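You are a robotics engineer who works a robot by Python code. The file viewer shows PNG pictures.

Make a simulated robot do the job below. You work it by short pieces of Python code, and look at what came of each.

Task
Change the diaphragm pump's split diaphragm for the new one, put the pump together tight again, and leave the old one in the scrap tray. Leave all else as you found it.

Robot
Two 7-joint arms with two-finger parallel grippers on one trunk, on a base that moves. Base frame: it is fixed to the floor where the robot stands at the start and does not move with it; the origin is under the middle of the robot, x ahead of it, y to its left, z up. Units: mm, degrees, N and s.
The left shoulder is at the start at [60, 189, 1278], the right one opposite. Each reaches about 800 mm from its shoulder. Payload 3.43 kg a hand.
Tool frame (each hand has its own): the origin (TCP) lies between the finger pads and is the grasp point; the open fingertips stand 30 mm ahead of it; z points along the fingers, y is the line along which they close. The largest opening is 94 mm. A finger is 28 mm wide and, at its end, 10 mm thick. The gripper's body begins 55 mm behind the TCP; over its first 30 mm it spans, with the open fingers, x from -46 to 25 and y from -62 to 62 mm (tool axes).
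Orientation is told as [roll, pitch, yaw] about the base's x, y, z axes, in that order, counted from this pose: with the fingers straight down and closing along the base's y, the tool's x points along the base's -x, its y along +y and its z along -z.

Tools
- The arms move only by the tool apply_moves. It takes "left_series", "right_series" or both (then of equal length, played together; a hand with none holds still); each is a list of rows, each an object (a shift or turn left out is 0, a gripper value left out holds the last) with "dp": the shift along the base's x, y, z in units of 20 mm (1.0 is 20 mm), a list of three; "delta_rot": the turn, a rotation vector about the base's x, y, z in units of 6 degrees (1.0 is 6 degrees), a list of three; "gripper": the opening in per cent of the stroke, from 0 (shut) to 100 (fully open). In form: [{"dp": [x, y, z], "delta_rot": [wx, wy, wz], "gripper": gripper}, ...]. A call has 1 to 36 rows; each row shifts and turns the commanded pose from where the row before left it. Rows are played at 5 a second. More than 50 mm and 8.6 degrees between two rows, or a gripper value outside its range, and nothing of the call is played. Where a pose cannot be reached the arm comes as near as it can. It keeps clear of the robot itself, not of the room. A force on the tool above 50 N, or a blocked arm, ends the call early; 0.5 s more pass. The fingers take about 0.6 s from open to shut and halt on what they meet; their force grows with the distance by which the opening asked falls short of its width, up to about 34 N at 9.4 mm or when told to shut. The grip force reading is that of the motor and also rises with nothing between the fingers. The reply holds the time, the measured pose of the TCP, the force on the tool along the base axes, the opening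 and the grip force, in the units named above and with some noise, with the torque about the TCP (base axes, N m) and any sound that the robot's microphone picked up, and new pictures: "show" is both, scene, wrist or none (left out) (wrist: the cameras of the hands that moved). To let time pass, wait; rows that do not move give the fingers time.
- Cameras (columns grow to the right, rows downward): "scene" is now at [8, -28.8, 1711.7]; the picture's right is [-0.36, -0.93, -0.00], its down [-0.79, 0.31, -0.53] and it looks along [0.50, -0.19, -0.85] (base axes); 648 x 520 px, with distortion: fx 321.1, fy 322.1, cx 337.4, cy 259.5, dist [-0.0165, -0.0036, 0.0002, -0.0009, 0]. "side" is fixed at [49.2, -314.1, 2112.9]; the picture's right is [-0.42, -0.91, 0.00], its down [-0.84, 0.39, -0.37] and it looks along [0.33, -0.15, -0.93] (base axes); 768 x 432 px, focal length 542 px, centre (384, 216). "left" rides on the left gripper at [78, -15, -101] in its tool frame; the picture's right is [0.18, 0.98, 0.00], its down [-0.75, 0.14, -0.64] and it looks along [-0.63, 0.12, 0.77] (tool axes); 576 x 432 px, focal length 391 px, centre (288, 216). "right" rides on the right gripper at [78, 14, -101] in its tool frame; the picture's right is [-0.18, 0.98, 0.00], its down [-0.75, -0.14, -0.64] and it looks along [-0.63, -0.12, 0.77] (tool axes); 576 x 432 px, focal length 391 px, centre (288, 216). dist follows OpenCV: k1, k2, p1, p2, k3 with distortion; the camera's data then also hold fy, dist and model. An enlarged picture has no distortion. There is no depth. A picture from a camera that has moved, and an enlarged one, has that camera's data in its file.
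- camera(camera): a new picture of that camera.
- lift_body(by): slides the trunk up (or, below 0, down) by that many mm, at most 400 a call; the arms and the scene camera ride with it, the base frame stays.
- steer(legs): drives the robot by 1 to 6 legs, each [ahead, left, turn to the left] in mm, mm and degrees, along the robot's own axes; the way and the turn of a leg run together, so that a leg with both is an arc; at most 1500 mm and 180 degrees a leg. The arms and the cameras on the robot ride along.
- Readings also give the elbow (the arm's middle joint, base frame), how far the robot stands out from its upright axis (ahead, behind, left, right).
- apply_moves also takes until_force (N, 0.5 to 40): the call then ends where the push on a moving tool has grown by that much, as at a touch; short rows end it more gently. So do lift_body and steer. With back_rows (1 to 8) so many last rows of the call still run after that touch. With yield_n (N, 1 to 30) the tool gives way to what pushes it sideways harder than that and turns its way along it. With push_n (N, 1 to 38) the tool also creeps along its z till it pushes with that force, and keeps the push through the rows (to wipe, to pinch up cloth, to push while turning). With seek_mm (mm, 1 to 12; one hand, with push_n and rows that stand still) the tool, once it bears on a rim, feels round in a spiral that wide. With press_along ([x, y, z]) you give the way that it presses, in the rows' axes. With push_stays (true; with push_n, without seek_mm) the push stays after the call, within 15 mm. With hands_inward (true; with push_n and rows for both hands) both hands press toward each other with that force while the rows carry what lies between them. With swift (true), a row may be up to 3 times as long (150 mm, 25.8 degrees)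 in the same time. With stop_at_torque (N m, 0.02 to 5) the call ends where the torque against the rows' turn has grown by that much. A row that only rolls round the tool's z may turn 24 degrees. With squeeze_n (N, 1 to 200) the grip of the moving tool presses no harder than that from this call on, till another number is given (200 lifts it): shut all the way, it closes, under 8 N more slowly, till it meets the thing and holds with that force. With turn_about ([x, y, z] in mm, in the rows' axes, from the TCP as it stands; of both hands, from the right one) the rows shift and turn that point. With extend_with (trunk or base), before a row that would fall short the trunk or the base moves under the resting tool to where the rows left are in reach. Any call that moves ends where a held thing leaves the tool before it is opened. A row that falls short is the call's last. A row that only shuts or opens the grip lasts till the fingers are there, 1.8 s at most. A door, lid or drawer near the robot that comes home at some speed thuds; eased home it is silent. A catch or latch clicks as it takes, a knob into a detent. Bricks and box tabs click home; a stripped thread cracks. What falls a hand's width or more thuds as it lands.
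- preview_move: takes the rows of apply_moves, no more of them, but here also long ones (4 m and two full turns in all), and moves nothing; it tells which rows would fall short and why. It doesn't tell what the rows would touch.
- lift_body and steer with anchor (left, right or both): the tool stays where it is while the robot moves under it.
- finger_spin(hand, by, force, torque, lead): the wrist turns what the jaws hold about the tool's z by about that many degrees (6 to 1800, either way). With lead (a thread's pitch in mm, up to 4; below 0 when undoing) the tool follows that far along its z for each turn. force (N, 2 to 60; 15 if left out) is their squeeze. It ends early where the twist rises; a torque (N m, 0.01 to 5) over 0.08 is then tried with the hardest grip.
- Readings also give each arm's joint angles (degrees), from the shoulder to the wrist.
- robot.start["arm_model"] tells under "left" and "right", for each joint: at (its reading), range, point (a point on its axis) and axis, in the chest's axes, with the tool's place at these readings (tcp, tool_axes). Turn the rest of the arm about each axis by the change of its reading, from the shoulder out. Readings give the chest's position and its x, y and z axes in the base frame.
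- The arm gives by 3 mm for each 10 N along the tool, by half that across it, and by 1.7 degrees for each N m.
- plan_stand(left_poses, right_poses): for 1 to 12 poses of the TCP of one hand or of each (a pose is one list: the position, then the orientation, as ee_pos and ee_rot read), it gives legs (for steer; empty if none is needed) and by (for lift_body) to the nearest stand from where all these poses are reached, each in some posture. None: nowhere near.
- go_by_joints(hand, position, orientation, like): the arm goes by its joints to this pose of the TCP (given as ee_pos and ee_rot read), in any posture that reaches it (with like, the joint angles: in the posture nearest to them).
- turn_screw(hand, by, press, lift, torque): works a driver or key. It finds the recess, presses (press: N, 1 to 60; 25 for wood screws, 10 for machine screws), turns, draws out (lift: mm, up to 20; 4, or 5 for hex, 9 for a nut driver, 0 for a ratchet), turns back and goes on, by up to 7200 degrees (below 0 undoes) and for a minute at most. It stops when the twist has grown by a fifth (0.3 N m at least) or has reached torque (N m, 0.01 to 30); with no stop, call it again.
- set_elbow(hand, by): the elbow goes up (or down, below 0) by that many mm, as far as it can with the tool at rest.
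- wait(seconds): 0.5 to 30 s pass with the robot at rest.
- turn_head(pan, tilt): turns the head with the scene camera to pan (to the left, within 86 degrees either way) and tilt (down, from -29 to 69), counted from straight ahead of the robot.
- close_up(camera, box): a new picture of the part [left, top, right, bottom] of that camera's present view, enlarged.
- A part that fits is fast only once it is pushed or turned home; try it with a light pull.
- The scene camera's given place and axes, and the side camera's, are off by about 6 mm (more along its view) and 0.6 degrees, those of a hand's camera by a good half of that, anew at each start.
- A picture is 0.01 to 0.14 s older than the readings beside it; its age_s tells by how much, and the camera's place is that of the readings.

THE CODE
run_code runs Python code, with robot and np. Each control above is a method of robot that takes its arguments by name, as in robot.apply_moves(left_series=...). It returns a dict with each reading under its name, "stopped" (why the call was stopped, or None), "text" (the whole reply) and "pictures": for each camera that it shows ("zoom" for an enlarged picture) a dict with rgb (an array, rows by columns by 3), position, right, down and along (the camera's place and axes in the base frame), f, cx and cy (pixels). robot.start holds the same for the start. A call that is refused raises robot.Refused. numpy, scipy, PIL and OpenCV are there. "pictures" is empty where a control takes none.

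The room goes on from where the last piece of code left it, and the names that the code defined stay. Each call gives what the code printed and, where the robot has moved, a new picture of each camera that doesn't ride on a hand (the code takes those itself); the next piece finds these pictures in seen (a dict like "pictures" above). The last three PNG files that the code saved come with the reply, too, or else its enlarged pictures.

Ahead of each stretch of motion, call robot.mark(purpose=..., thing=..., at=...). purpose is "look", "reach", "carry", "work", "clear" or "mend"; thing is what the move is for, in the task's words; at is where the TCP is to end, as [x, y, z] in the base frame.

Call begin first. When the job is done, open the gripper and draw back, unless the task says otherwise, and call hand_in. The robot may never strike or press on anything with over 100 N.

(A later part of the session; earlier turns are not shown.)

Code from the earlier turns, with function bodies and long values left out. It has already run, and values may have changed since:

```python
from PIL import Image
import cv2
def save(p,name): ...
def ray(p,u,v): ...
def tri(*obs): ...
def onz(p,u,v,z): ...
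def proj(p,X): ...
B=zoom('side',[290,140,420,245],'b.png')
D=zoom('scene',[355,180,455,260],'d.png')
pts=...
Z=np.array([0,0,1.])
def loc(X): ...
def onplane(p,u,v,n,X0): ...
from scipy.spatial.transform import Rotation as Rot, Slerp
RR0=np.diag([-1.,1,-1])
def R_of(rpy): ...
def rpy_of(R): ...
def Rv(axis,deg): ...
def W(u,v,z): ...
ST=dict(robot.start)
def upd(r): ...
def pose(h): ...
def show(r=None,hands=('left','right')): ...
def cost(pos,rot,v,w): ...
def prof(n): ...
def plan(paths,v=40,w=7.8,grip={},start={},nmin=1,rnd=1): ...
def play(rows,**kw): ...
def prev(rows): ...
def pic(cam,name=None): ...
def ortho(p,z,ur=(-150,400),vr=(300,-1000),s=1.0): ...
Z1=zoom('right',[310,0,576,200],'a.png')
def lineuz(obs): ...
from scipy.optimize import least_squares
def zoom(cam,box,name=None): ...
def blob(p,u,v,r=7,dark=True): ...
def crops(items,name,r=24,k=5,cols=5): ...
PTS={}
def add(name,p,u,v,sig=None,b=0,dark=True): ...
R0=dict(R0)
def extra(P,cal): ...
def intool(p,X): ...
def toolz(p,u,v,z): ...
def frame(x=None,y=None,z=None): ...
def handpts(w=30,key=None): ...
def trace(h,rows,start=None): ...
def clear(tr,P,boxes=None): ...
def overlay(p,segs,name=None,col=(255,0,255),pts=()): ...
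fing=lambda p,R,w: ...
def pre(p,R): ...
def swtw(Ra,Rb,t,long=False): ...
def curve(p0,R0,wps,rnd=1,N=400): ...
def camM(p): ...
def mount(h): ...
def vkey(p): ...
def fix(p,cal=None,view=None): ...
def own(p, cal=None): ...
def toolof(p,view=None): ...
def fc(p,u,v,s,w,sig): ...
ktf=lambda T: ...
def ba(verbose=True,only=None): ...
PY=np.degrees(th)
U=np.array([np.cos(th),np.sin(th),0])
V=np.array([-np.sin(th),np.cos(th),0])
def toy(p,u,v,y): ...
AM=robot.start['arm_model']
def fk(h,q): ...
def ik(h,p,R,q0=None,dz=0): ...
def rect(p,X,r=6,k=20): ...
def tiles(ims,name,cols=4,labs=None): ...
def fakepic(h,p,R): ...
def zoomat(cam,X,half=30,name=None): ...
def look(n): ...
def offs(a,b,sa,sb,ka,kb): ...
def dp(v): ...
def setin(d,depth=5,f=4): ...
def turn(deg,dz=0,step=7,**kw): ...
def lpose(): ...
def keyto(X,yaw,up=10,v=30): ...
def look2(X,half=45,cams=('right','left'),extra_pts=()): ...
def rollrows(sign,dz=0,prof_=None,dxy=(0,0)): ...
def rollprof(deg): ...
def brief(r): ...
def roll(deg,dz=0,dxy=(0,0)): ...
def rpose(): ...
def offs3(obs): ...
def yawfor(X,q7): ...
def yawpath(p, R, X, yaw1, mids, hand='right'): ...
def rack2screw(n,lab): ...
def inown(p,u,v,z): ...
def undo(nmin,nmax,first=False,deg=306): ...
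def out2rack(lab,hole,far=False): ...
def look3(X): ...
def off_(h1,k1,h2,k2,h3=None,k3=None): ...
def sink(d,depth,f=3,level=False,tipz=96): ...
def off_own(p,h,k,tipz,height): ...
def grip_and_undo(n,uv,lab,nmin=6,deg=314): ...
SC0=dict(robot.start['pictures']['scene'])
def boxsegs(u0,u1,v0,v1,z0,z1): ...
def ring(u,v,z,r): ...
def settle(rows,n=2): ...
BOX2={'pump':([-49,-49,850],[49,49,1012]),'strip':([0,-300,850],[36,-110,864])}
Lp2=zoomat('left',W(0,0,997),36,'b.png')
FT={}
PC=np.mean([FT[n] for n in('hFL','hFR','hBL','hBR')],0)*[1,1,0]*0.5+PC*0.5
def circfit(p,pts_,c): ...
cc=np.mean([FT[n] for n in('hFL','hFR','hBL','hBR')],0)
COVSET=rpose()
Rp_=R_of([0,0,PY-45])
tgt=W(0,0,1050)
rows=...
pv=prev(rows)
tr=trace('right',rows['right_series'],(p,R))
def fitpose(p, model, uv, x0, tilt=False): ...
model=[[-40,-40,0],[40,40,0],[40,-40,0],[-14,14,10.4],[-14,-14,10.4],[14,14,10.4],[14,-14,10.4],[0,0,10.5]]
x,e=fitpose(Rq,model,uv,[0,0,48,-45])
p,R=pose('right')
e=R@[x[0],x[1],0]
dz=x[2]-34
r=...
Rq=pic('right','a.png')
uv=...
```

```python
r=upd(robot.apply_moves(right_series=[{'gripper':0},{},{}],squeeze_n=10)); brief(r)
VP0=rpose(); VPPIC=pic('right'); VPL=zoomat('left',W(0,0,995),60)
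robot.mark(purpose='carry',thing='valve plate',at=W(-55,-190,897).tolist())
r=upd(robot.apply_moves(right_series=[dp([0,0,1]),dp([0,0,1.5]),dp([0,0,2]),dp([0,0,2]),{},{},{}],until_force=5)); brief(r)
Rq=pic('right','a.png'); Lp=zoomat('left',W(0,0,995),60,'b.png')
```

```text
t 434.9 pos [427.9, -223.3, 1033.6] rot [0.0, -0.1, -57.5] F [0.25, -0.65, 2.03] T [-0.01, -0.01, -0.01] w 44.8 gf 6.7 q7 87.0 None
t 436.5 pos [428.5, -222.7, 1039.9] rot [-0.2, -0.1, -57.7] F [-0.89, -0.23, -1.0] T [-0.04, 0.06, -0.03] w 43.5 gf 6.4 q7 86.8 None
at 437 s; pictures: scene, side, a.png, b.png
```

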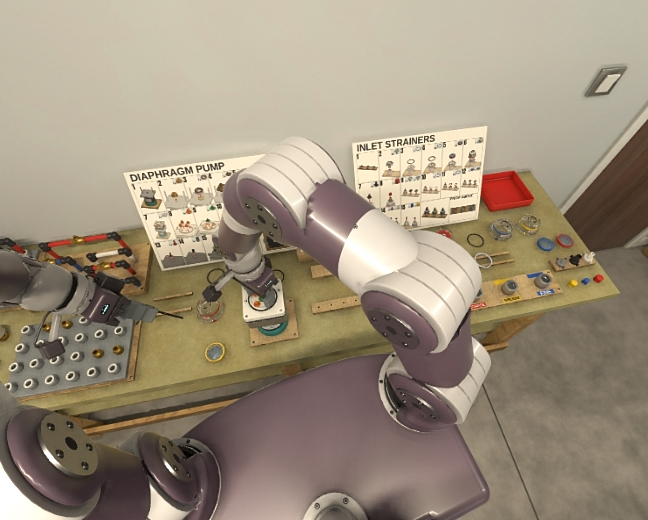

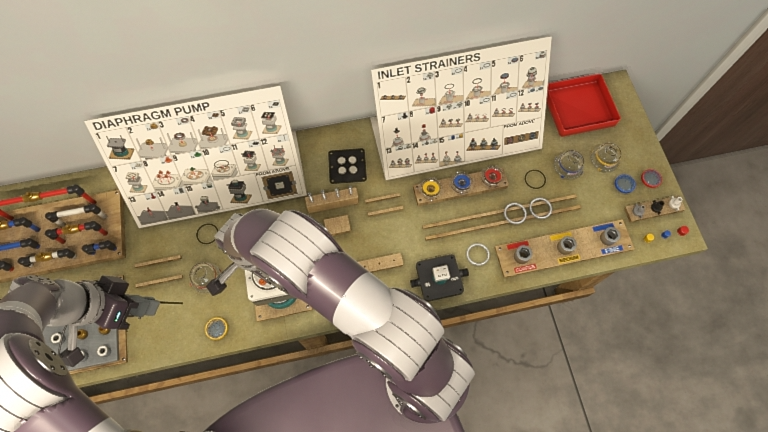

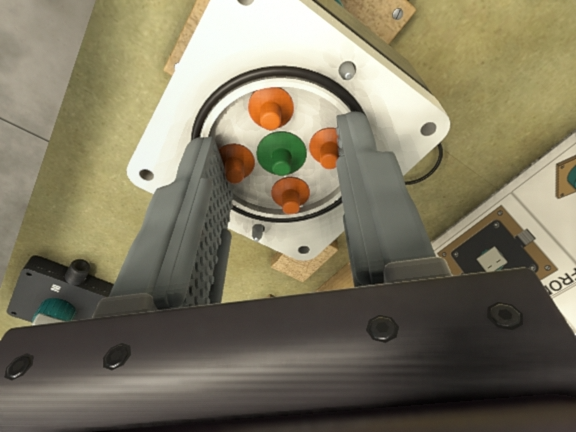

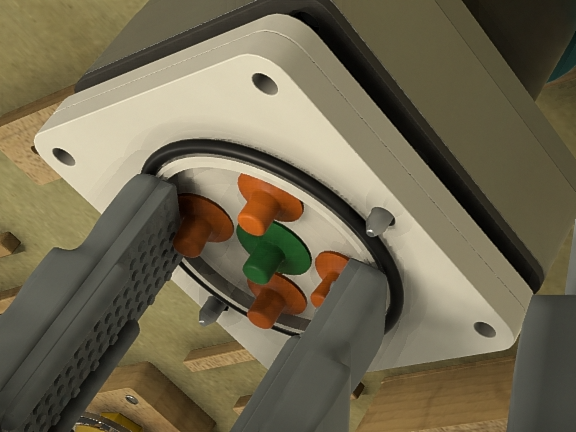

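```python
r=upd(robot.apply_moves(right_series=[dp([0,0,2])]+[dp([0,0,4])]*7+[dp([0,0,2]),{},{}],until_force=3)); brief(r)
Rq=zoom('right',[190,70,390,220],'a.png'); Lp=zoomat('left',W(0,0,1010),60,'b.png')
```

```text
t 441.0 pos [428.2, -223.6, 1070.7] rot [-0.1, -0.1, -57.6] F [-0.16, 0.52, -1.4] T [-0.02, 0.01, 0.0] w 43.6 gf 6.1 q7 86.8 None
at 441 s; pictures: scene, side, a.png, b.png
```

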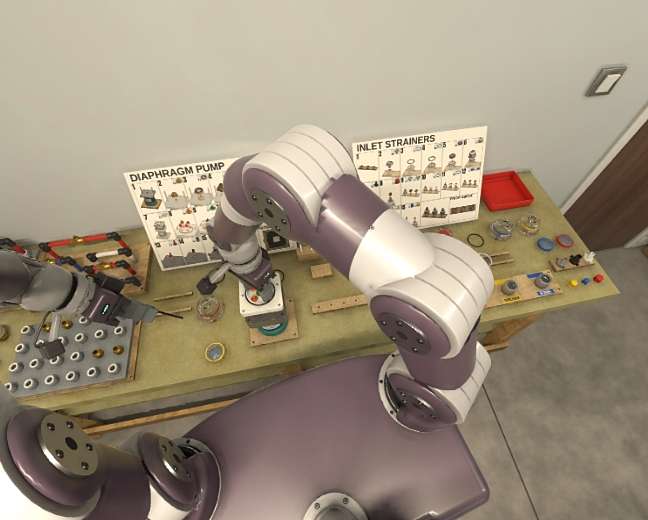

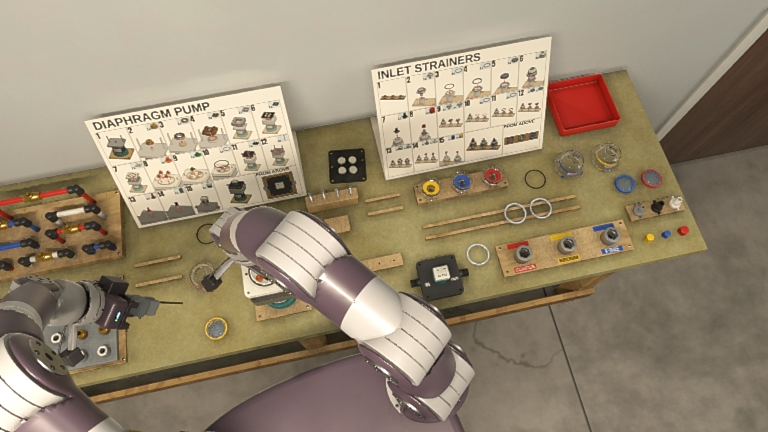

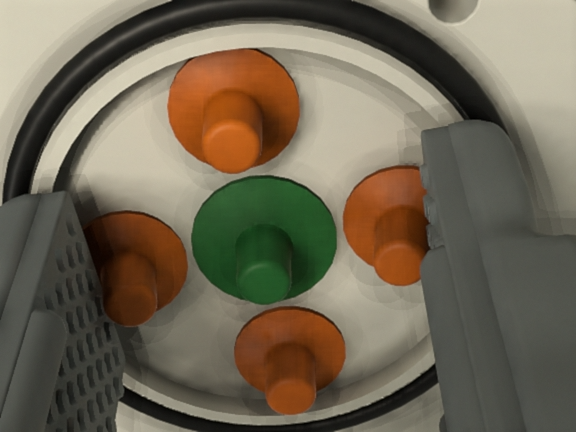

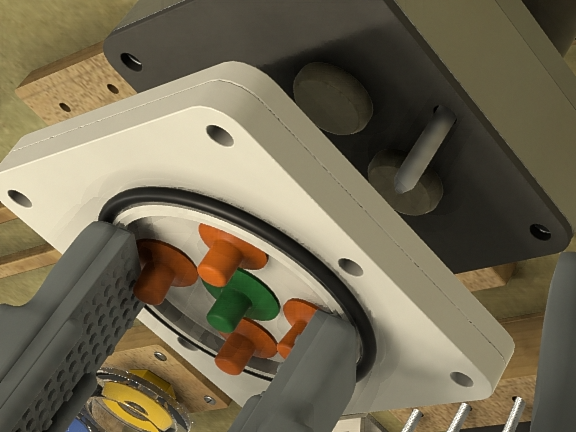

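```python
p,R=pose('right'); tgt=W(-57,-190,908)
rows=plan({'right':[(W(-5,-50,1076),R),(W(-25,-135,1060),R),(W(-55,-186,965),R),(tgt,R)]},v=20)
pv=prev(rows); tr=trace('right',rows['right_series'])
PP=np.array([R.T@(a*U+b*V)+[0,0,z] for a in(-48,0,48) for b in(-48,-40,0,39,48) for z in(34,51)])
print(len(tr),clear(tr,PP,BOX2))
if 'every row' in pv['text']:
    r=play(rows); brief(r)
    r=upd(robot.apply_moves(right_series=[dp([0,0,-2.5])]*7,until_force=2.5)); brief(r)
    Rq=pic('right','a.png'); Lp=zoomat('left',W(0,0,985),60,'b.png'); Sp=zoomat('scene',W(0,0,985),30,'c.png')
```

```text
every row is in reach
19 (np.float64(7.7), 0, 'pump', array([ -0.13, -67.88,  51.12]))
t 447.2 pos [330.7, -396.4, 909.4] rot [-0.1, 0.0, -57.7] F [0.3, -0.2, -0.6] T [0.01, 0.0, 0.0] w 43.4 gf 6.4 q7 61.7 None
t 448.9 pos [330.6, -397.7, 898.5] rot [-0.1, -0.1, -57.5] F [0.1, -0.6, -1.0] T [0.02, -0.01, -0.01] w 43.6 gf 6.4 q7 59.6 stopped in row 6 (right hand): the force on the tool changed by as much as was asked; the commanded pose now lies on the row's line, as far along as the tool got
at 449 s; pictures: scene, side, a.png, b.png, c.png
```

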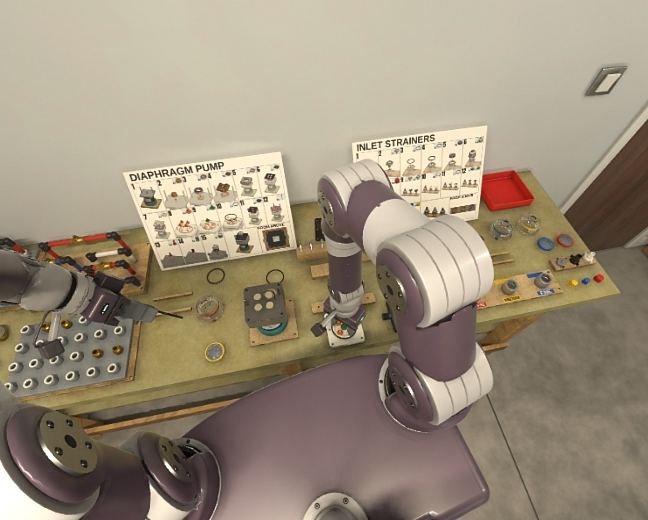

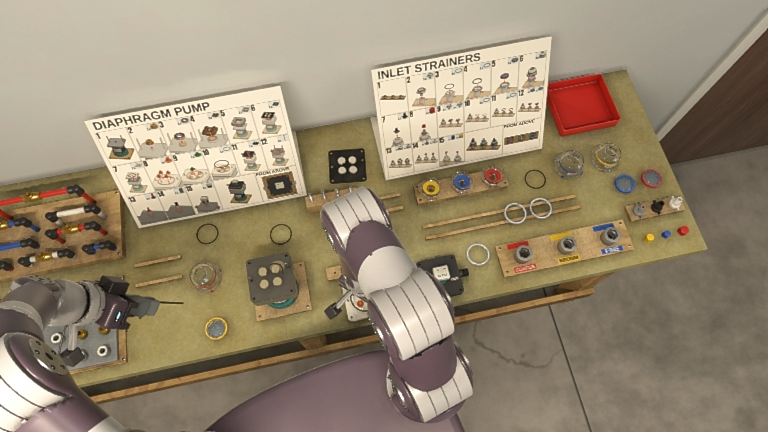

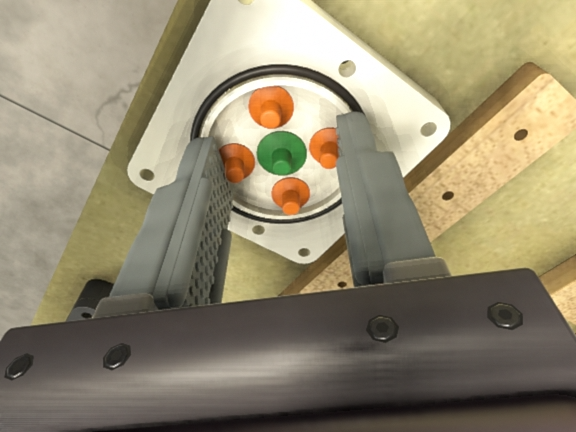

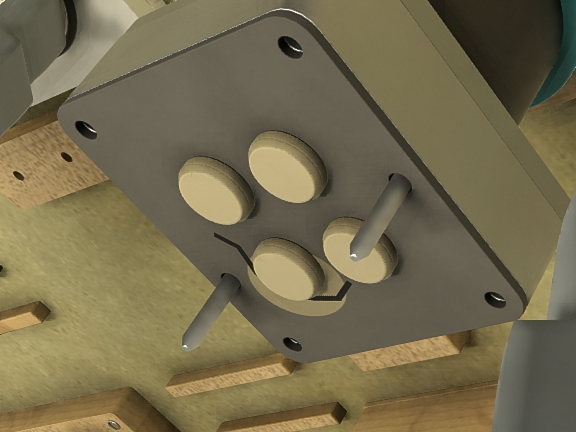

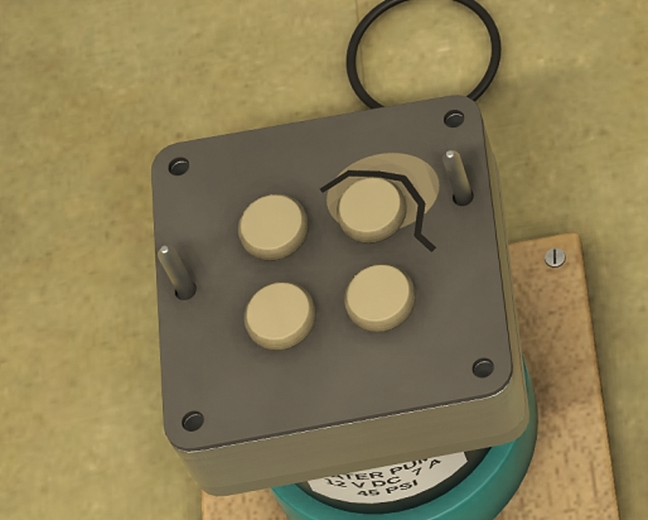

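```python
VPSET=rpose()
for n,s,l in [('hFL',(192,420.5),(290,47)),('hFR',(482.5,368),(85,130)),('hBL',(178.5,166),(495,299.5)),('hBR',(453.5,119),(292,344)),('pFL',(278,313),(283,169)),('pFR',(378,295),(212,194)),('pBL',(272,224),(356,252)),('pBR',(370,207),(285,272)),('pinLtip',(163,249),(354,256)),('pinRtip',(450,154),(185,346)),('pinLbase',(185,291),(400,181)),('pinRbase',(463,198),(231,280))]:
    X,e=tri((fix(Sp),*s),(fix(Lp),*l)); FT['d'+n]=X; print(n,loc(X),e)
ND={}
for n in ('dia BL','dia BR','dia FL','dia FR','dia pinL','dia pinR','pist BL','pist BR','pist FL','pist FR'):
    z=851 if n.startswith('dia') else 856
    a=onz(fix(B),*pts[n][0],z); b=onz(fix(D),*pts[n][1],z); ND[n]=(a+b)/2; print(n,loc(a),loc(b),tri((fix(B),*pts[n][0]),(fix(D),*pts[n][1]))[0][2])
NC=np.mean([ND[n] for n in('dia BL','dia BR','dia FL','dia FR')],0)
d=(ND['dia BL']-ND['dia FL'])+(ND['dia BR']-ND['dia FR']); e=(ND['dia BL']-ND['dia BR'])+(ND['dia FL']-ND['dia FR'])
NY=np.degrees((np.arctan2(d[1],d[0])+np.arctan2(e[1],e[0])-np.pi/2)/2); print(NC,NY)
for n in ('dia pinL','dia pinR'): print(n,Rv(Z,-NY)@(ND[n]-NC))
for dz in(-100,-130,-160,-190): print(dz,ik('right',NC+[0,0,30.5],R_of([0,0,NY+90]),[10,80,5,20,0,50,-80],dz), ik('left',*pose('left'),dz=dz))
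```

```text
hFL [-39.6   40.33 984.1 ] [0.2, 0.2]
hFR [-39.72 -39.63 984.11] [0.0, 0.0]
hBL [ 40.41  40.1  983.78] [0.1, 0.1]
hBR [ 40.22 -39.71 983.86] [0.0, 0.0]
pFL [-13.95  14.33 987.56] [0.4, 0.4]
pFR [-13.82 -13.57 987.7 ] [0.2, 0.2]
pBL [ 14.17  14.14 987.25] [0.4, 0.4]
pBR [ 14.19 -13.72 987.42] [0.2, 0.2]
pinLtip [   0.58   40.2  1009.76] [0.4, 0.4]
pinRtip [  14.57  -40.04 1009.39] [0.3, 0.3]
pinLbase [  0.15  40.29 983.71] [0.2, 0.2]
pinRbase [ 14.21 -39.72 983.64] [0.1, 0.1]
dia BL [ 338.18 -181.25  851.  ] [ 338.54 -181.77  851.  ] 852.3060399496178
dia BR [ 327.55 -260.23  851.  ] [ 327.32 -260.07  851.  ] 850.4688094738889
dia FL [ 258.74 -170.    851.  ] [ 259.35 -170.28  851.  ] 852.2934664887599
dia FR [ 247.67 -249.77  851.  ] [ 247.86 -249.94  851.  ] 851.5086230292856
dia pinL [ 298.67 -176.    851.  ] [ 298.64 -175.46  851.  ] 850.0587586704988
dia pinR [ 301.25 -256.84  851.  ] [ 301.9 -256.7  851. ] 851.5401821844509
pist BL [ 308.71 -203.88  856.  ] [ 308.4  -203.06  856.  ] 854.2781186197582
pist BR [ 304.87 -231.38  856.  ] [ 304.86 -231.05  856.  ] 855.4454476559067
pist FL [ 280.88 -199.9   856.  ] [ 280.82 -199.16  856.  ] 854.6905648816843
pist FR [ 277.75 -227.33  856.  ] [ 276.54 -227.13  856.  ] 854.1903706792511
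[ 667.8  -497.54  851.  ] -20.358409455366967
dia pinL [ 0.01 40.07  0.  ]
dia pinR [ 14.01 -39.81   0.  ]
-100 (array([  6.04,  93.46,  -9.37,  26.93,   0.12,  68.88, -78.44]), -13.880226077141472, 0.17079592039262603) (array([ 21.45,  17.04,  -6.66, 120.82,  26.05,  59.66, -85.93]), -4.662802170230265, 0.021380683453414925)
-130 (array([  6.05,  86.93,  -8.43,  33.39,   0.12,  68.03, -78.44]), -13.034034985882741, 0.10090979101730448) (array([ 21.45,  14.29,  -6.79, 117.59,  24.68,  65.19, -82.97]), -10.185328669255725, 0.025747195748674432)
-160 (array([  6.06,  82.47,  -8.23,  36.43,   0.12,  69.25, -78.45]), -14.254191279315052, 0.09023794661838658) (array([ 21.44,  12.07,  -6.92, 113.8 ,  23.67,  70.77, -80.26]), -15.773573416192363, 0.03009454783133793)
-190 (array([  6.06,  79.05,  -8.25,  37.52,   0.12,  71.6 , -78.45]), -16.60378832541504, 0.09205209006340023) (array([ 21.43,  10.41,  -7.04, 109.45,  22.95,  76.4 , -77.72]), -21.404014564958885, 0.03448416559160159)
at 451 s; pictures: none, as the robot has not moved
```

```python
pz=list(NC+[0,0,30.5])
print(robot.plan_stand(right_poses=[pz+[0,0,NY+90]])['text'])
print(robot.plan_stand(right_poses=[pz+[0,0,NY]])['text'])
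Image.fromarray(cv2.resize(R0['rgb'][0:170],None,fx=2.4,fy=2.4,interpolation=cv2.INTER_CUBIC)).save('a.png')
Zs=zoom('side',[440,250,640,400],'b.png')
Image.fromarray(cv2.resize(SC0['rgb'][310:420,110:400],None,fx=4,fy=4,interpolation=cv2.INTER_CUBIC)).save('c.png')
```

```text
legs: [[0.0, -75.0, 0.0], [0.0, 0.0, 60.0]]
by: -100.0
legs: [[0.0, -75.0, 0.0], [0.0, 0.0, 60.0]]
by: -100.0
at 453 s; pictures: scene, side, a.png, b.png, c.png
```

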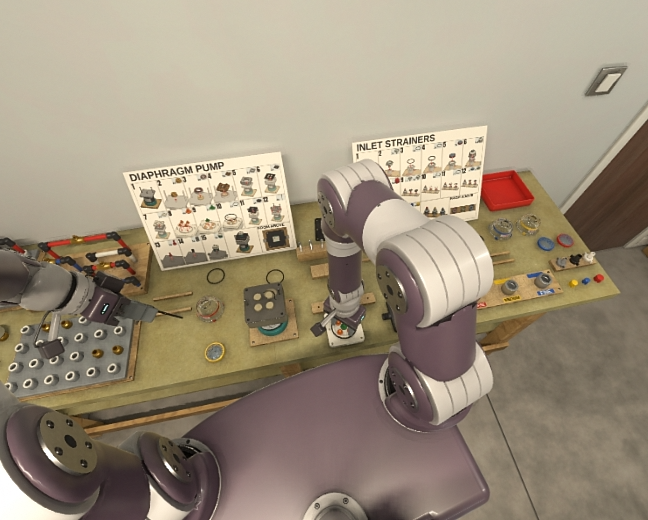

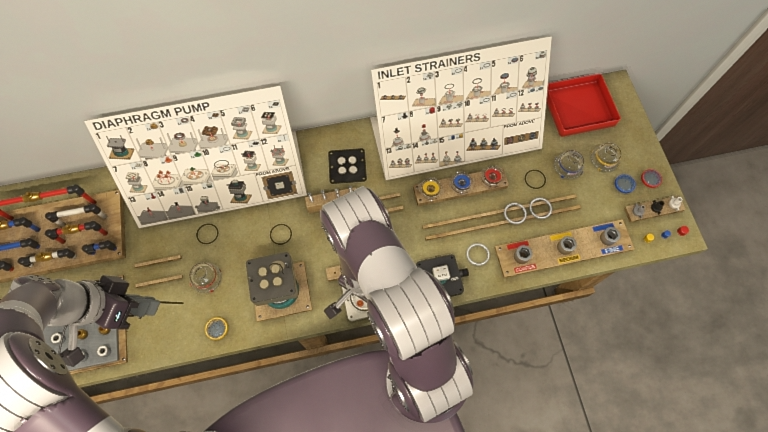

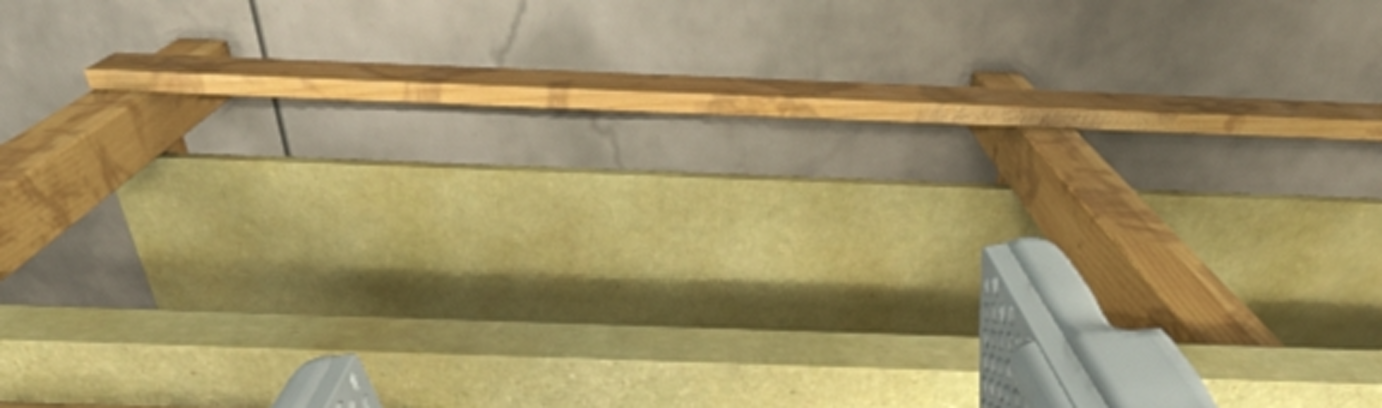

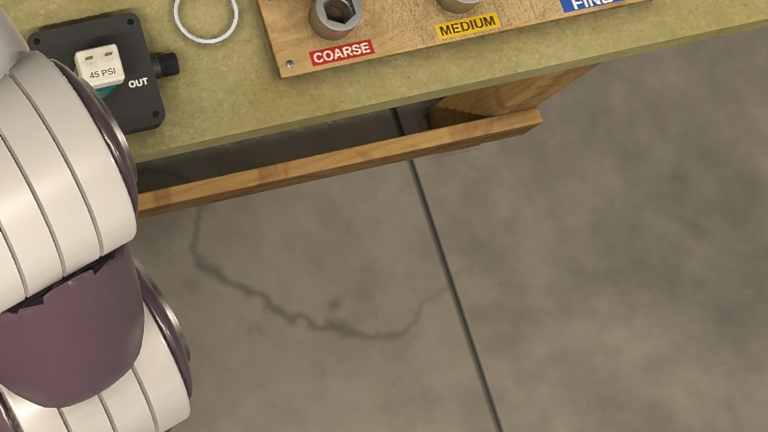

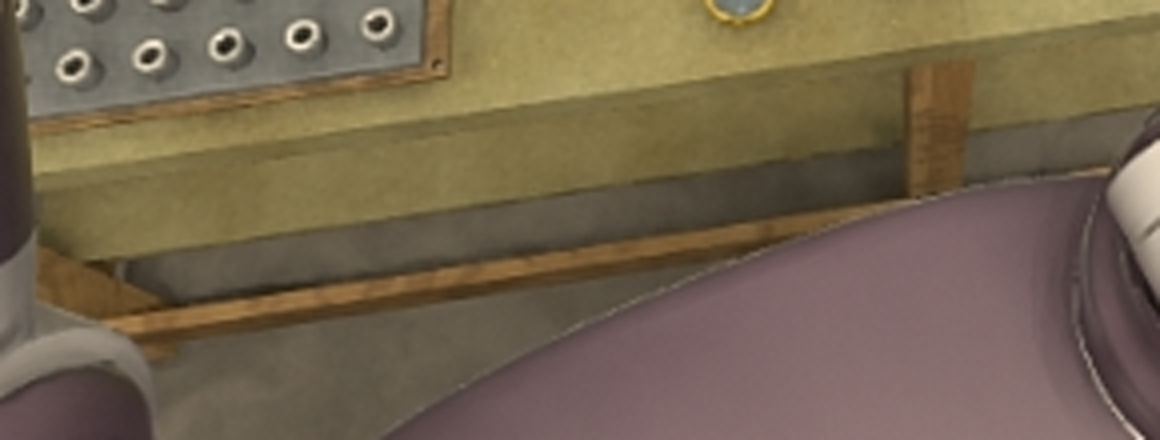

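```python
for a,b in [((86,70),(542,121)),((91,91),(537,108)),((115,54),(522,134))]:
    X,e=tri((fix(R0),a[0]/2.4,a[1]/2.4),(fix(Zs),*b)); print(loc(X),e)
print('leg foot',loc(onz(fix(R0),975/2.4,72/2.4,0)),loc(onz(fix(R0),1020/2.4,73/2.4,0)))
for z in (190,220):
    print(z,[np.round(onz(fix(Z1),*q,z)[:2]).tolist() for q in [(78,165),(95,110),(125,85),(160,62),(250,30),(100,240),(175,378),(250,368)]])
for z in (30,60,100): print('wheel',z,[np.round(onz(fix(Z1),*q,z)[:2]).tolist() for q in [(62,88),(80,66),(110,55),(150,52),(70,130),(75,160),(165,50),(280,3)]])
print(ST['robot x, y, heading'],loc(np.array(ST['robot x, y, heading'])*[1,1,0]),ST['stands out'])
```

```text
[  -63.15 -1002.52   216.59] [1.9, 1.9]
[ -49.7  -991.91  239.38] [2.3, 2.3]
[ -66.99 -992.61  170.28] [1.5, 1.5]
leg foot [-39.62 -21.89   0.  ] [-40.56  34.61   0.  ]
190 [[226.0, -133.0], [191.0, -189.0], [152.0, -205.0], [109.0, -215.0], [9.0, -214.0], [224.0, -28.0], [171.0, 219.0], [66.0, 238.0]]
220 [[226.0, -145.0], [193.0, -199.0], [155.0, -214.0], [113.0, -225.0], [16.0, -224.0], [224.0, -43.0], [173.0, 197.0], [71.0, 215.0]]
wheel 30 [[218.0, -177.0], [189.0, -195.0], [149.0, -195.0], [99.0, -181.0], [222.0, -120.0], [226.0, -78.0], [80.0, -177.0], [-66.0, -182.0]]
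wheel 60 [[219.0, -186.0], [190.0, -204.0], [151.0, -204.0], [102.0, -190.0], [222.0, -131.0], [226.0, -89.0], [84.0, -186.0], [-59.0, -191.0]]
wheel 100 [[219.0, -198.0], [192.0, -216.0], [154.0, -216.0], [107.0, -202.0], [223.0, -145.0], [227.0, -105.0], [89.0, -198.0], [-48.0, -203.0]]
[36.4, -220.0, -2.7] [-383.32  -80.97   -0.  ] [429.0, 243.0, 376.0, 261.0]
at 453 s; pictures: none, as the robot has not moved
```

```python
def withstand(u,v,hd,dz,fn):
    old=(ST['chest position'],ST['chest axes'])
    ST['chest position']=(W(u,v,old[0][2]+dz)).tolist(); ST['chest axes']=Rv(Z,hd).T.tolist()
    try: return fn()
    finally: ST['chest position'],ST['chest axes']=old
def ikh(h,p,R,q0):
    q0=np.array(q0,float); rg=np.array(AM[h]['range'],float)
    def f(q):
        a,b=fk(h,q); m=np.minimum(q-rg[:,0],rg[:,1]-q)
        return np.r_[a-p,np.degrees(Rot.from_matrix(b@R.T).as_rotvec())*4,0.02*np.maximum(0,12-m)**2/4]
    s=least_squares(f,q0,max_nfev=60); q=s.x
    return q.round(),round(float(np.minimum(q-rg[:,0],rg[:,1]-q).min()),1),round(float(np.linalg.norm(s.fun[:6])),1)
for rel,mar in ((10,22),(20,22),(30,22)):
    ext=max(219*np.cos(np.radians(rel))+190*np.sin(np.radians(rel)),190*np.cos(np.radians(rel))+212*np.sin(np.radians(rel)))
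    u=-67-ext-mar; v=-215+189*np.cos(np.radians(rel))-60*np.sin(np.radians(rel))
    for dz in (0,-40,-80):
        print(rel,round(u),round(v),dz,withstand(u,v,PY+rel,dz,lambda:ikh('right',NC+[0,0,30.5],R_of([0,0,NY+90]),[10,80,5,40,0,50,-80])))
```

```text
10 -338 -39 0 (array([ 10.,  96., -12.,  50.,   0.,  46., -82.]), 8.5, 0.0)
10 -338 -39 -40 (array([ 10.,  88., -12.,  58.,   0.,  46., -82.]), 9.0, 0.0)
10 -338 -39 -80 (array([ 10.,  82., -12.,  63.,   0.,  47., -82.]), 7.9, 0.0)
20 -360 -58 0 (array([ 20.,  94., -12.,  54.,   0.,  44., -82.]), 11.1, 0.0)
20 -360 -58 -40 (array([ 20.,  87., -12.,  62.,   0.,  44., -82.]), 11.2, 0.0)
20 -360 -58 -80 (array([ 20.,  81., -12.,  67.,   0.,  45., -82.]), 9.9, 0.0)
30 -374 -81 0 (array([ 30.,  80.,  15.,  42.,   0.,  43., -82.]), 12.0, 0.0)
30 -374 -81 -40 (array([ 30.,  72.,  15.,  50.,   0.,  43., -82.]), 11.9, 0.0)
30 -374 -81 -80 (array([ 30.,  70.,   6.,  61.,   0.,  43., -82.]), 11.8, 0.0)
at 453 s; pictures: none, as the robot has not moved
```

```python
PC=np.mean([FT['d'+n] for n in('hFL','hFR','hBL','hBR')],0)*[1,1,0]*0.5+PC*0.5
p,R=VPSET; tgt=W(0,0,1026)
rows=plan({'right':[(p+[0,0,30],R),(W(-45,-150,1030),R),(W(-8,-35,1066),R),(tgt+[0,0,22],Rp_),(tgt,Rp_)]},start={'right':(p,R)},v=36,grip={'right':(68,0.25)})
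pv=prev(rows); tr=trace('right',rows['right_series'],(p,R)); print(len(tr),clear(tr[:-3],handpts(68),BOX2),[np.round(loc(a)).astype(int).tolist() for a,b in tr])
if 'every row' in pv['text']:
    robot.mark(purpose='clear',thing='valve plate',at=(p+[0,0,30]).tolist())
    r=upd(robot.apply_moves(right_series=[dp([0,0,-0.4]),{'gripper':58}],squeeze_n=200)); brief(r)
    VPREL=pic('right')
    robot.mark(purpose='reach',thing='split diaphragm',at=W(0,0,1014).tolist())
    r=play(settle(rows,3)); brief(r); print(loc(pose('right')[0]))
    Rq=pic('right','a.png'); Lp=zoomat('left',W(0,0,990),50,'b.png'); zoomat('side',W(-57,-190,865),36,'c.png')
```

```text
every row is in reach
13 (np.float64(16.0), 7, 'pump', array([14., 44., 30.])) [[-58, -191, 899], [-58, -191, 910], [-58, -191, 932], [-56, -185, 965], [-52, -173, 996], [-47, -156, 1024], [-38, -130, 1043], [-28, -100, 1054], [-18, -69, 1062], [-9, -37, 1066], [-1, -7, 1057], [0, 0, 1037], [0, 0, 1026]]
t 456.1 pos [331.6, -396.6, 898.6] rot [-0.2, -0.1, -57.5] F [0.0, 0.3, 1.2] T [0.03, -0.02, 0.0] w 54.5 gf 0.1 q7 59.5 None
t 459.4 pos [428.3, -222.8, 1026.7] rot [-0.1, -0.1, -57.8] F [0.29, 0.07, -0.21] T [0.02, 0.02, -0.01] w 68.1 gf 0.0 q7 87.0 None
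[  -0.25    0.91 1026.7 ]
at 459 s; pictures: scene, side, a.png, b.png, c.png
```

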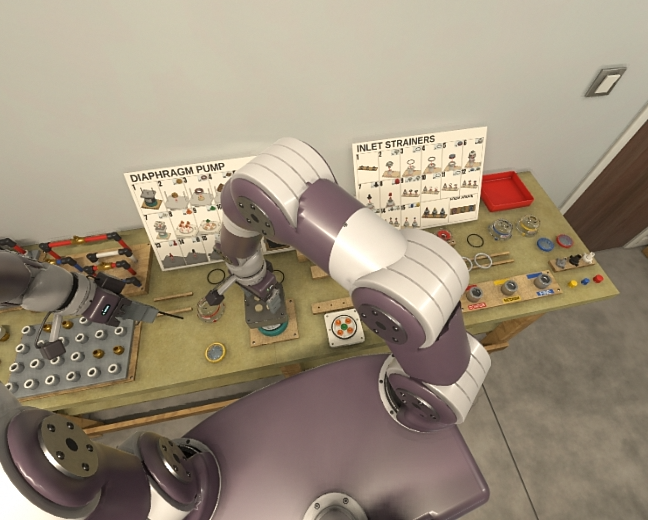

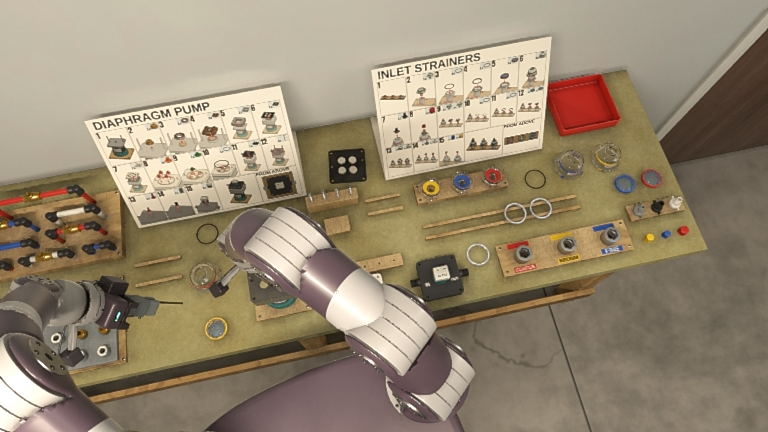

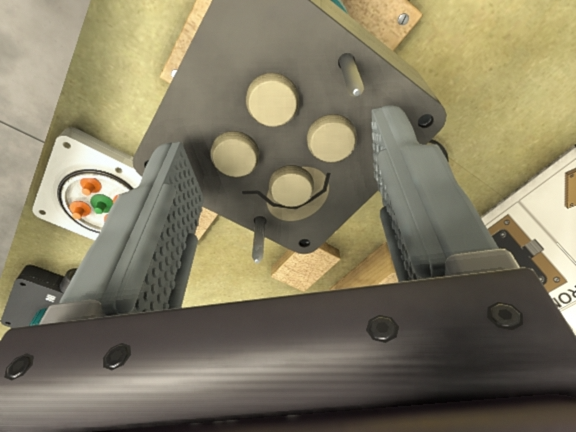

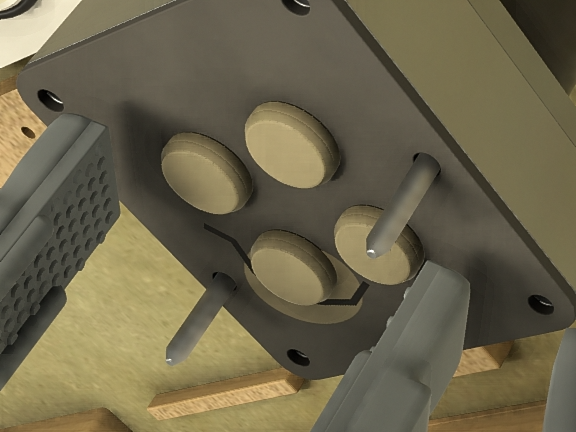

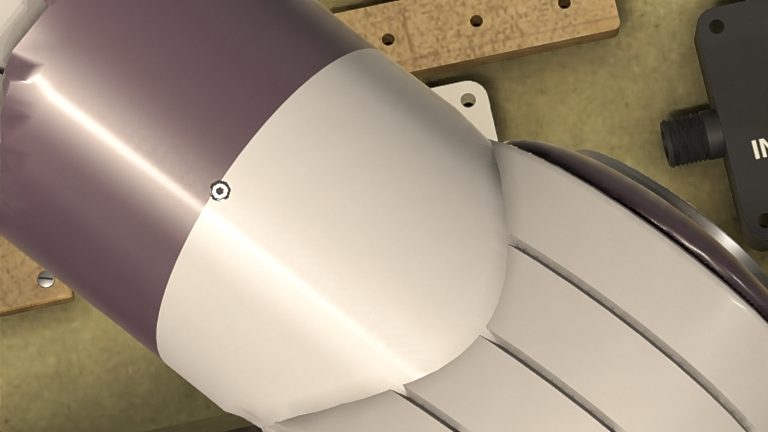

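```python
DM={'hBL':[40,40,0],'hBR':[40,-40,0],'hFL':[-40,40,0],'hFR':[-40,-40,0],'pFL':[-14,14,3.8],'pFR':[-14,-14,3.8],'pBL':[14,14,3.8],'pBR':[14,-14,3.8],'pinL':[0,40,0],'pinR':[14,-40,0]}
x,e=fitpose(Rq,[DM[k] for k in('hBL','hBR','pFL','pFR','pBL','pBR','pinL','pinR')],[(425.5,121),(305,243),(271,101),(233,156),(331,139),(291,186),(346,60),(260,221)],[0,0,43,-45]); print(x,e)
p,R=pose('right'); x=[-0.5*0+x[0],x[1],x[2]]; e=R@[x[0]*0.5,x[1],0]; dz=p[2]-1013.7
robot.mark(purpose='reach',thing='split diaphragm',at=(p+e-[0,0,dz]).tolist())
r=upd(robot.apply_moves(right_series=[dp([e[0],e[1],-(dz-3)*.5]),dp([0,0,-(dz-3)*.5]),dp([0,0,-1.5])]+[dp([0,0,-1])]*5,until_force=2.5)); brief(r)
if r['stopped']:
    r=upd(robot.apply_moves(right_series=[{'gripper':0},{},{}],squeeze_n=22)); brief(r)
    OD0=rpose(); ODPIC=pic('right')
    robot.mark(purpose='carry',thing='split diaphragm',at=W(90,-285,881).tolist())
    r=upd(robot.apply_moves(right_series=[dp([0,0,1]),dp([0,0,1.5]),dp([0,0,2]),dp([0,0,2]),{},{},{}],until_force=6)); brief(r)
Rq=pic('right','a.png'); Lp=zoomat('left',W(0,0,990),50,'b.png')
```

```text
[ -0.09   0.34  41.77 -45.28] 1.907565834708521
t 460.8 pos [428.2, -221.5, 1015.2] rot [0.0, 0.0, -57.6] F [-0.4, 0.8, 0.6] T [-0.03, -0.03, 0.04] w 68.1 gf 0.1 q7 87.1 stopped in row 4 (right hand): the force on the tool changed by as much as was asked; the commanded pose now lies on the row's line, as far along as the tool got
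t 461.9 pos [427.1, -224.3, 1014.9] rot [0.1, 0.1, -57.6] F [-0.78, -0.82, 1.26] T [0.08, -0.13, -0.04] w 57.6 gf 19.7 q7 86.5 None
t 463.5 pos [428.2, -223.9, 1019.9] rot [-0.3, 0.1, -57.5] F [-0.85, -0.07, -0.88] T [0.02, 0.07, 0.05] w 57.6 gf 19.5 q7 86.3 None
at 464 s; pictures: scene, side, a.png, b.png
```

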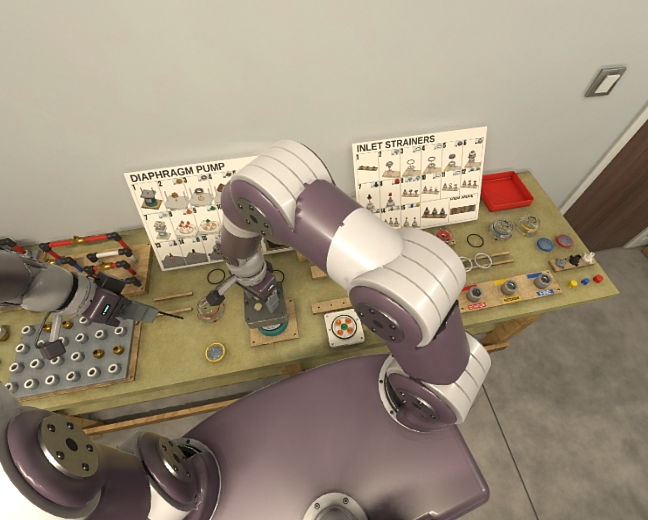

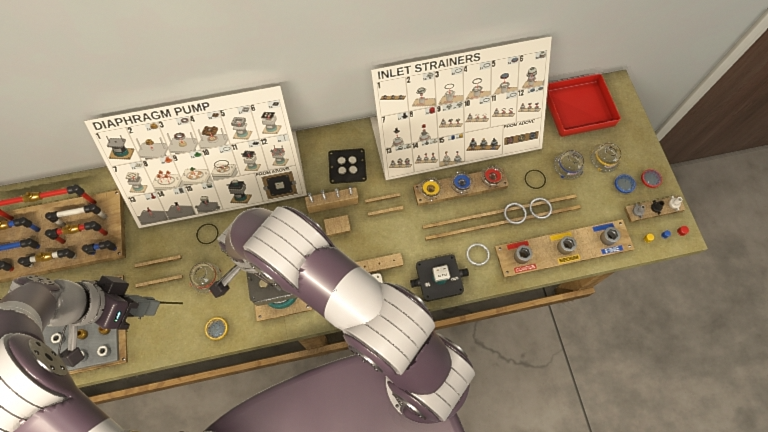

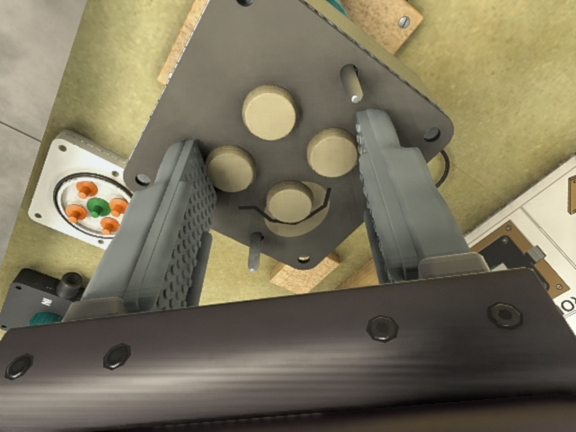

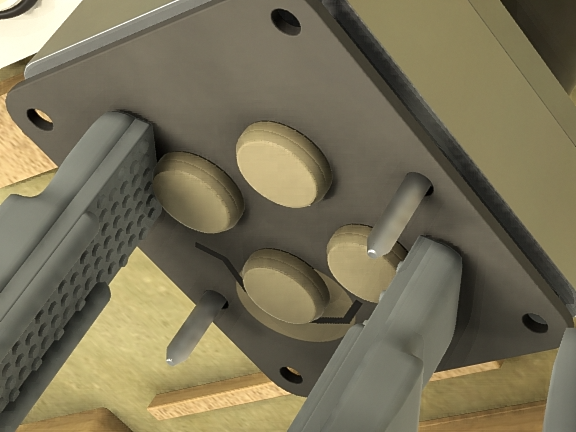

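```python
r=upd(robot.apply_moves(right_series=[dp([-0.3,0.2,2])]+[dp([0,0,4])]*7+[dp([0,0,2]),{},{}],until_force=4)); brief(r)
Rq=pic('right','a.png'); Lp=zoomat('left',W(0,0,1000),60,'b.png')
```

```text
t 465.9 pos [428.9, -223.4, 1052.6] rot [-0.2, 0.0, -57.6] F [-0.11, -0.26, -0.16] T [0.01, 0.0, -0.02] w 57.6 gf 19.5 q7 86.5 None
at 466 s; pictures: scene, side, a.png, b.png
```

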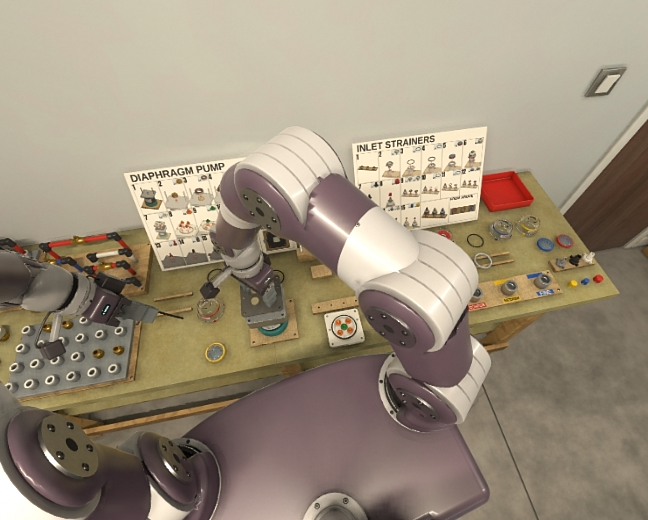

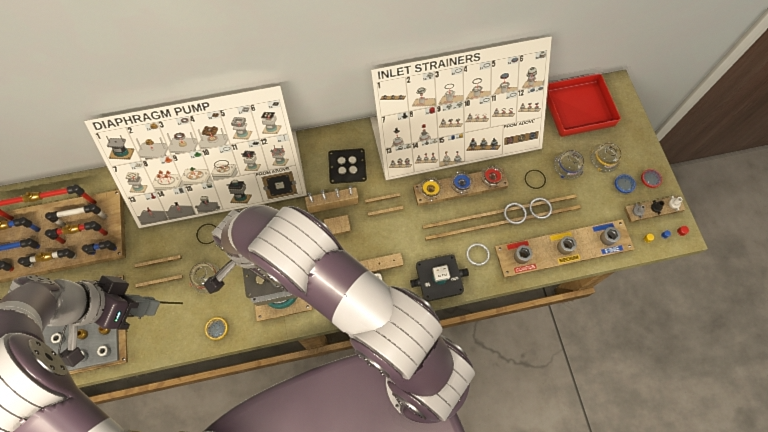

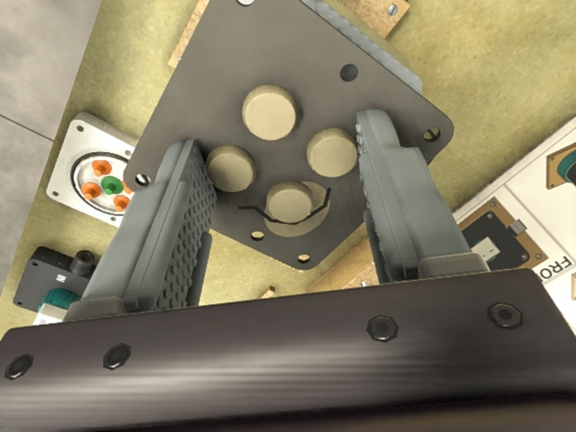

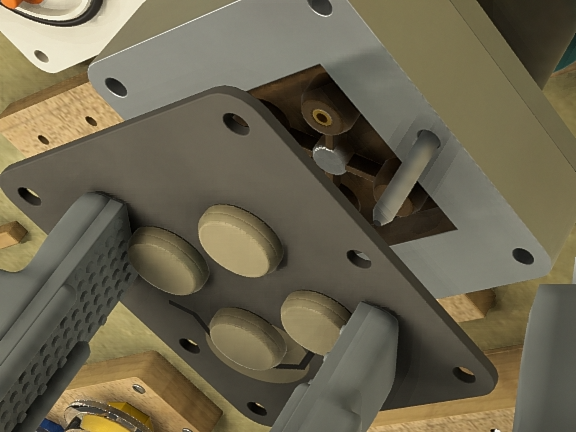

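```python
p,R=pose('right'); tgt=W(90,-285,892)
rows=plan({'right':[(W(15,-60,1058),R),(W(50,-160,1040),R),(W(86,-275,945),R),(tgt,R)]},v=32)
pv=prev(rows); tr=trace('right',rows['right_series'])
DP=np.array([R.T@(a*U+b*V)+[0,0,z] for a in(-48,0,14,48) for b in(-48,-40,0,39,48) for z in(30,34)])
BOX2['rack']=([185,-230,850],[215,-90,930]); BOX2['block']=([112,-192,850],[160,-128,868])
print(len(tr),clear(tr[1:],DP,BOX2))
if 'every row' in pv['text']:
    r=play(rows); brief(r)
    r=upd(robot.apply_moves(right_series=[dp([0,0,-2.5])]*7,until_force=2.5)); brief(r)
    Rq=pic('right','a.png'); Lp=zoomat('left',W(0,0,985),50,'b.png'); Sp=zoomat('scene',W(0,0,985),30,'c.png')
```

```text
every row is in reach
15 (np.float64(5.9), 13, 'strip', array([67.88, -0.13, 34.  ]))
t 469.1 pos [454.3, -522.4, 892.5] rot [-0.2, 0.1, -57.6] F [-1.1, 0.0, -0.2] T [-0.02, -0.01, -0.02] w 57.6 gf 19.6 q7 40.9 None
t 470.7 pos [453.1, -521.1, 882.8] rot [-0.1, 0.1, -57.6] F [1.6, -0.6, 0.1] T [0.01, -0.01, -0.02] w 57.6 gf 20.1 q7 40.9 stopped in row 5 (right hand): the force on the tool changed by as much as was asked; the commanded pose now lies on the row's line, as far along as the tool got
at 471 s; pictures: scene, side, a.png, b.png, c.png
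```

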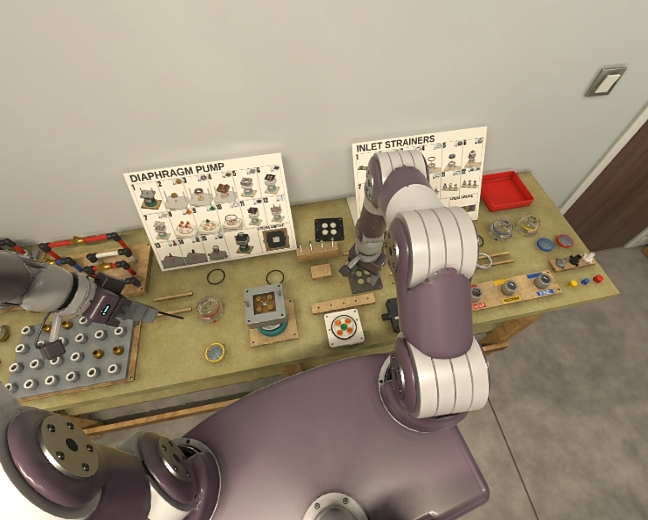

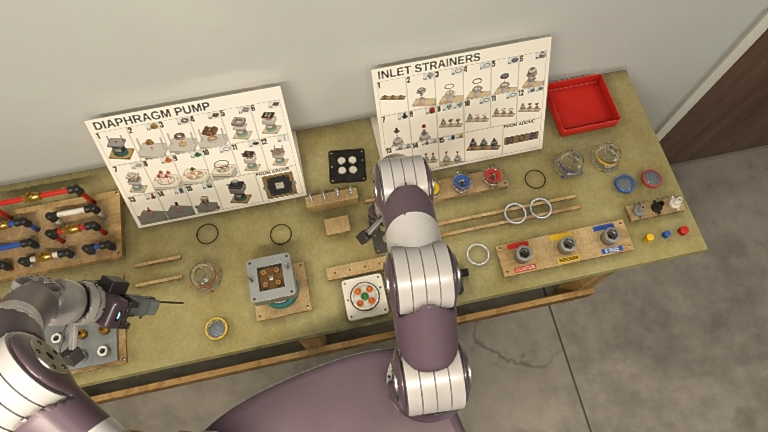

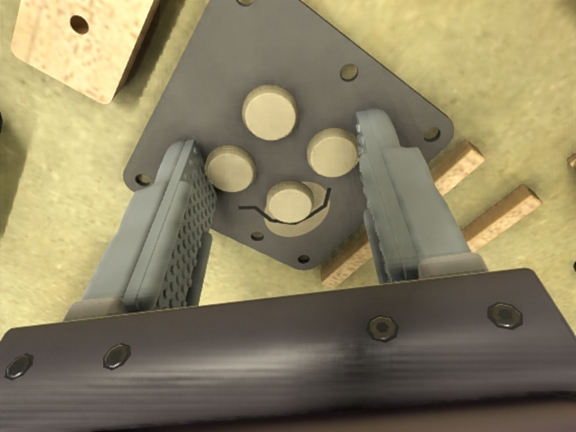

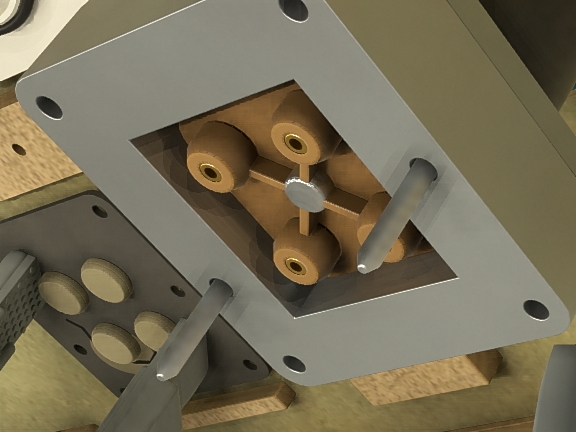

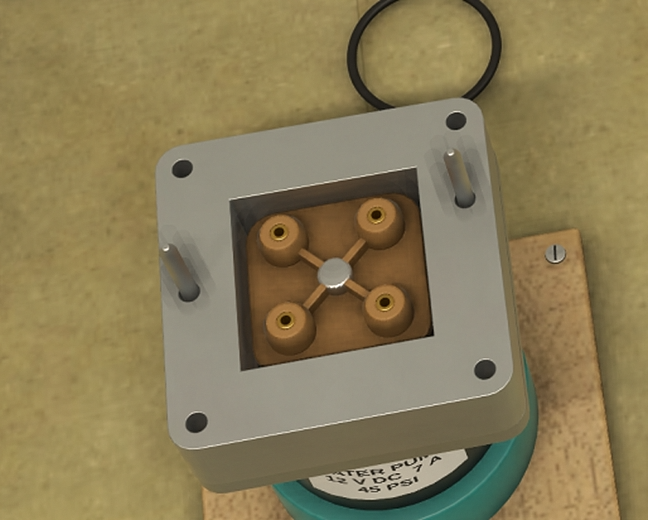

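```python
ODSET=rpose()
Rn_=R_of([0,0,NY-45])
for nm,X,R_,q0 in [('new',NC+[0,0,30.5],Rn_,[10,80,5,40,0,50,60]),('new hi',NC+[0,0,125],Rn_,[10,70,5,40,0,50,60]),('new mid',NC+[0,0,70],Rn_,[10,70,5,40,0,50,60]),('plate',VPSET[0],VPSET[1],[0,50,30,110,0,-10,60]),('plate hi',VPSET[0]+[0,0,130],VPSET[1],[0,30,30,120,0,0,60]),('cover',COVSET[0],COVSET[1],[40,50,30,110,0,-10,-30]),('FR hi',PTS['sFR']+[0,0,112],Rp_,[-30,20,20,110,0,30,80])]:
    print(nm,withstand(-345,-78,-2.7,0,lambda:ikh('right',X,R_,q0)))
for n in ('sFL','sFR','sBL','sBR'): print(n,withstand(-345,-78,-2.7,0,lambda:ikh('left',PTS[n]+[0,0,104],R_of([0,0,PY]),[-30,20,20,110,0,30,20])))
```

```text
new (array([  6.,  99., -12.,  42.,   0.,  51.,  57.]), 4.3, 0.0)
new hi (array([  6.,  82., -12.,  60.,   0.,  50.,  57.]), 4.6, 0.0)
new mid (array([  6.,  91., -12.,  52.,   0.,  49.,  57.]), 5.8, 0.0)
plate (array([ -8.,  49.,  36., 118.,   0., -23.,  63.]), 28.9, 0.0)
plate hi (array([ -8.,  19.,  31., 135.,   0.,  -5.,  63.]), 12.0, 0.0)
cover (array([ 40.,  44.,  33., 118.,  -0., -14., -30.]), 29.1, 0.0)
FR hi (array([-35.,  11.,  18., 121.,   0.,  29.,  90.]), 25.6, 0.0)
sFL (array([-26.,   9.,  21., 122.,  -0.,  27.,  16.]), 24.7, 0.0)
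sFR (array([-40.,  18.,  13., 120.,  -0.,  29.,  30.]), 25.8, 0.0)
sBL (array([-22.,  21.,  17., 106.,  -0.,  35.,  13.]), 19.6, 0.0)
sBR (array([-34.,  17.,  32.,  90.,  -0.,  41.,  24.]), 13.5, 0.0)
at 471 s; pictures: none, as the robot has not moved
```

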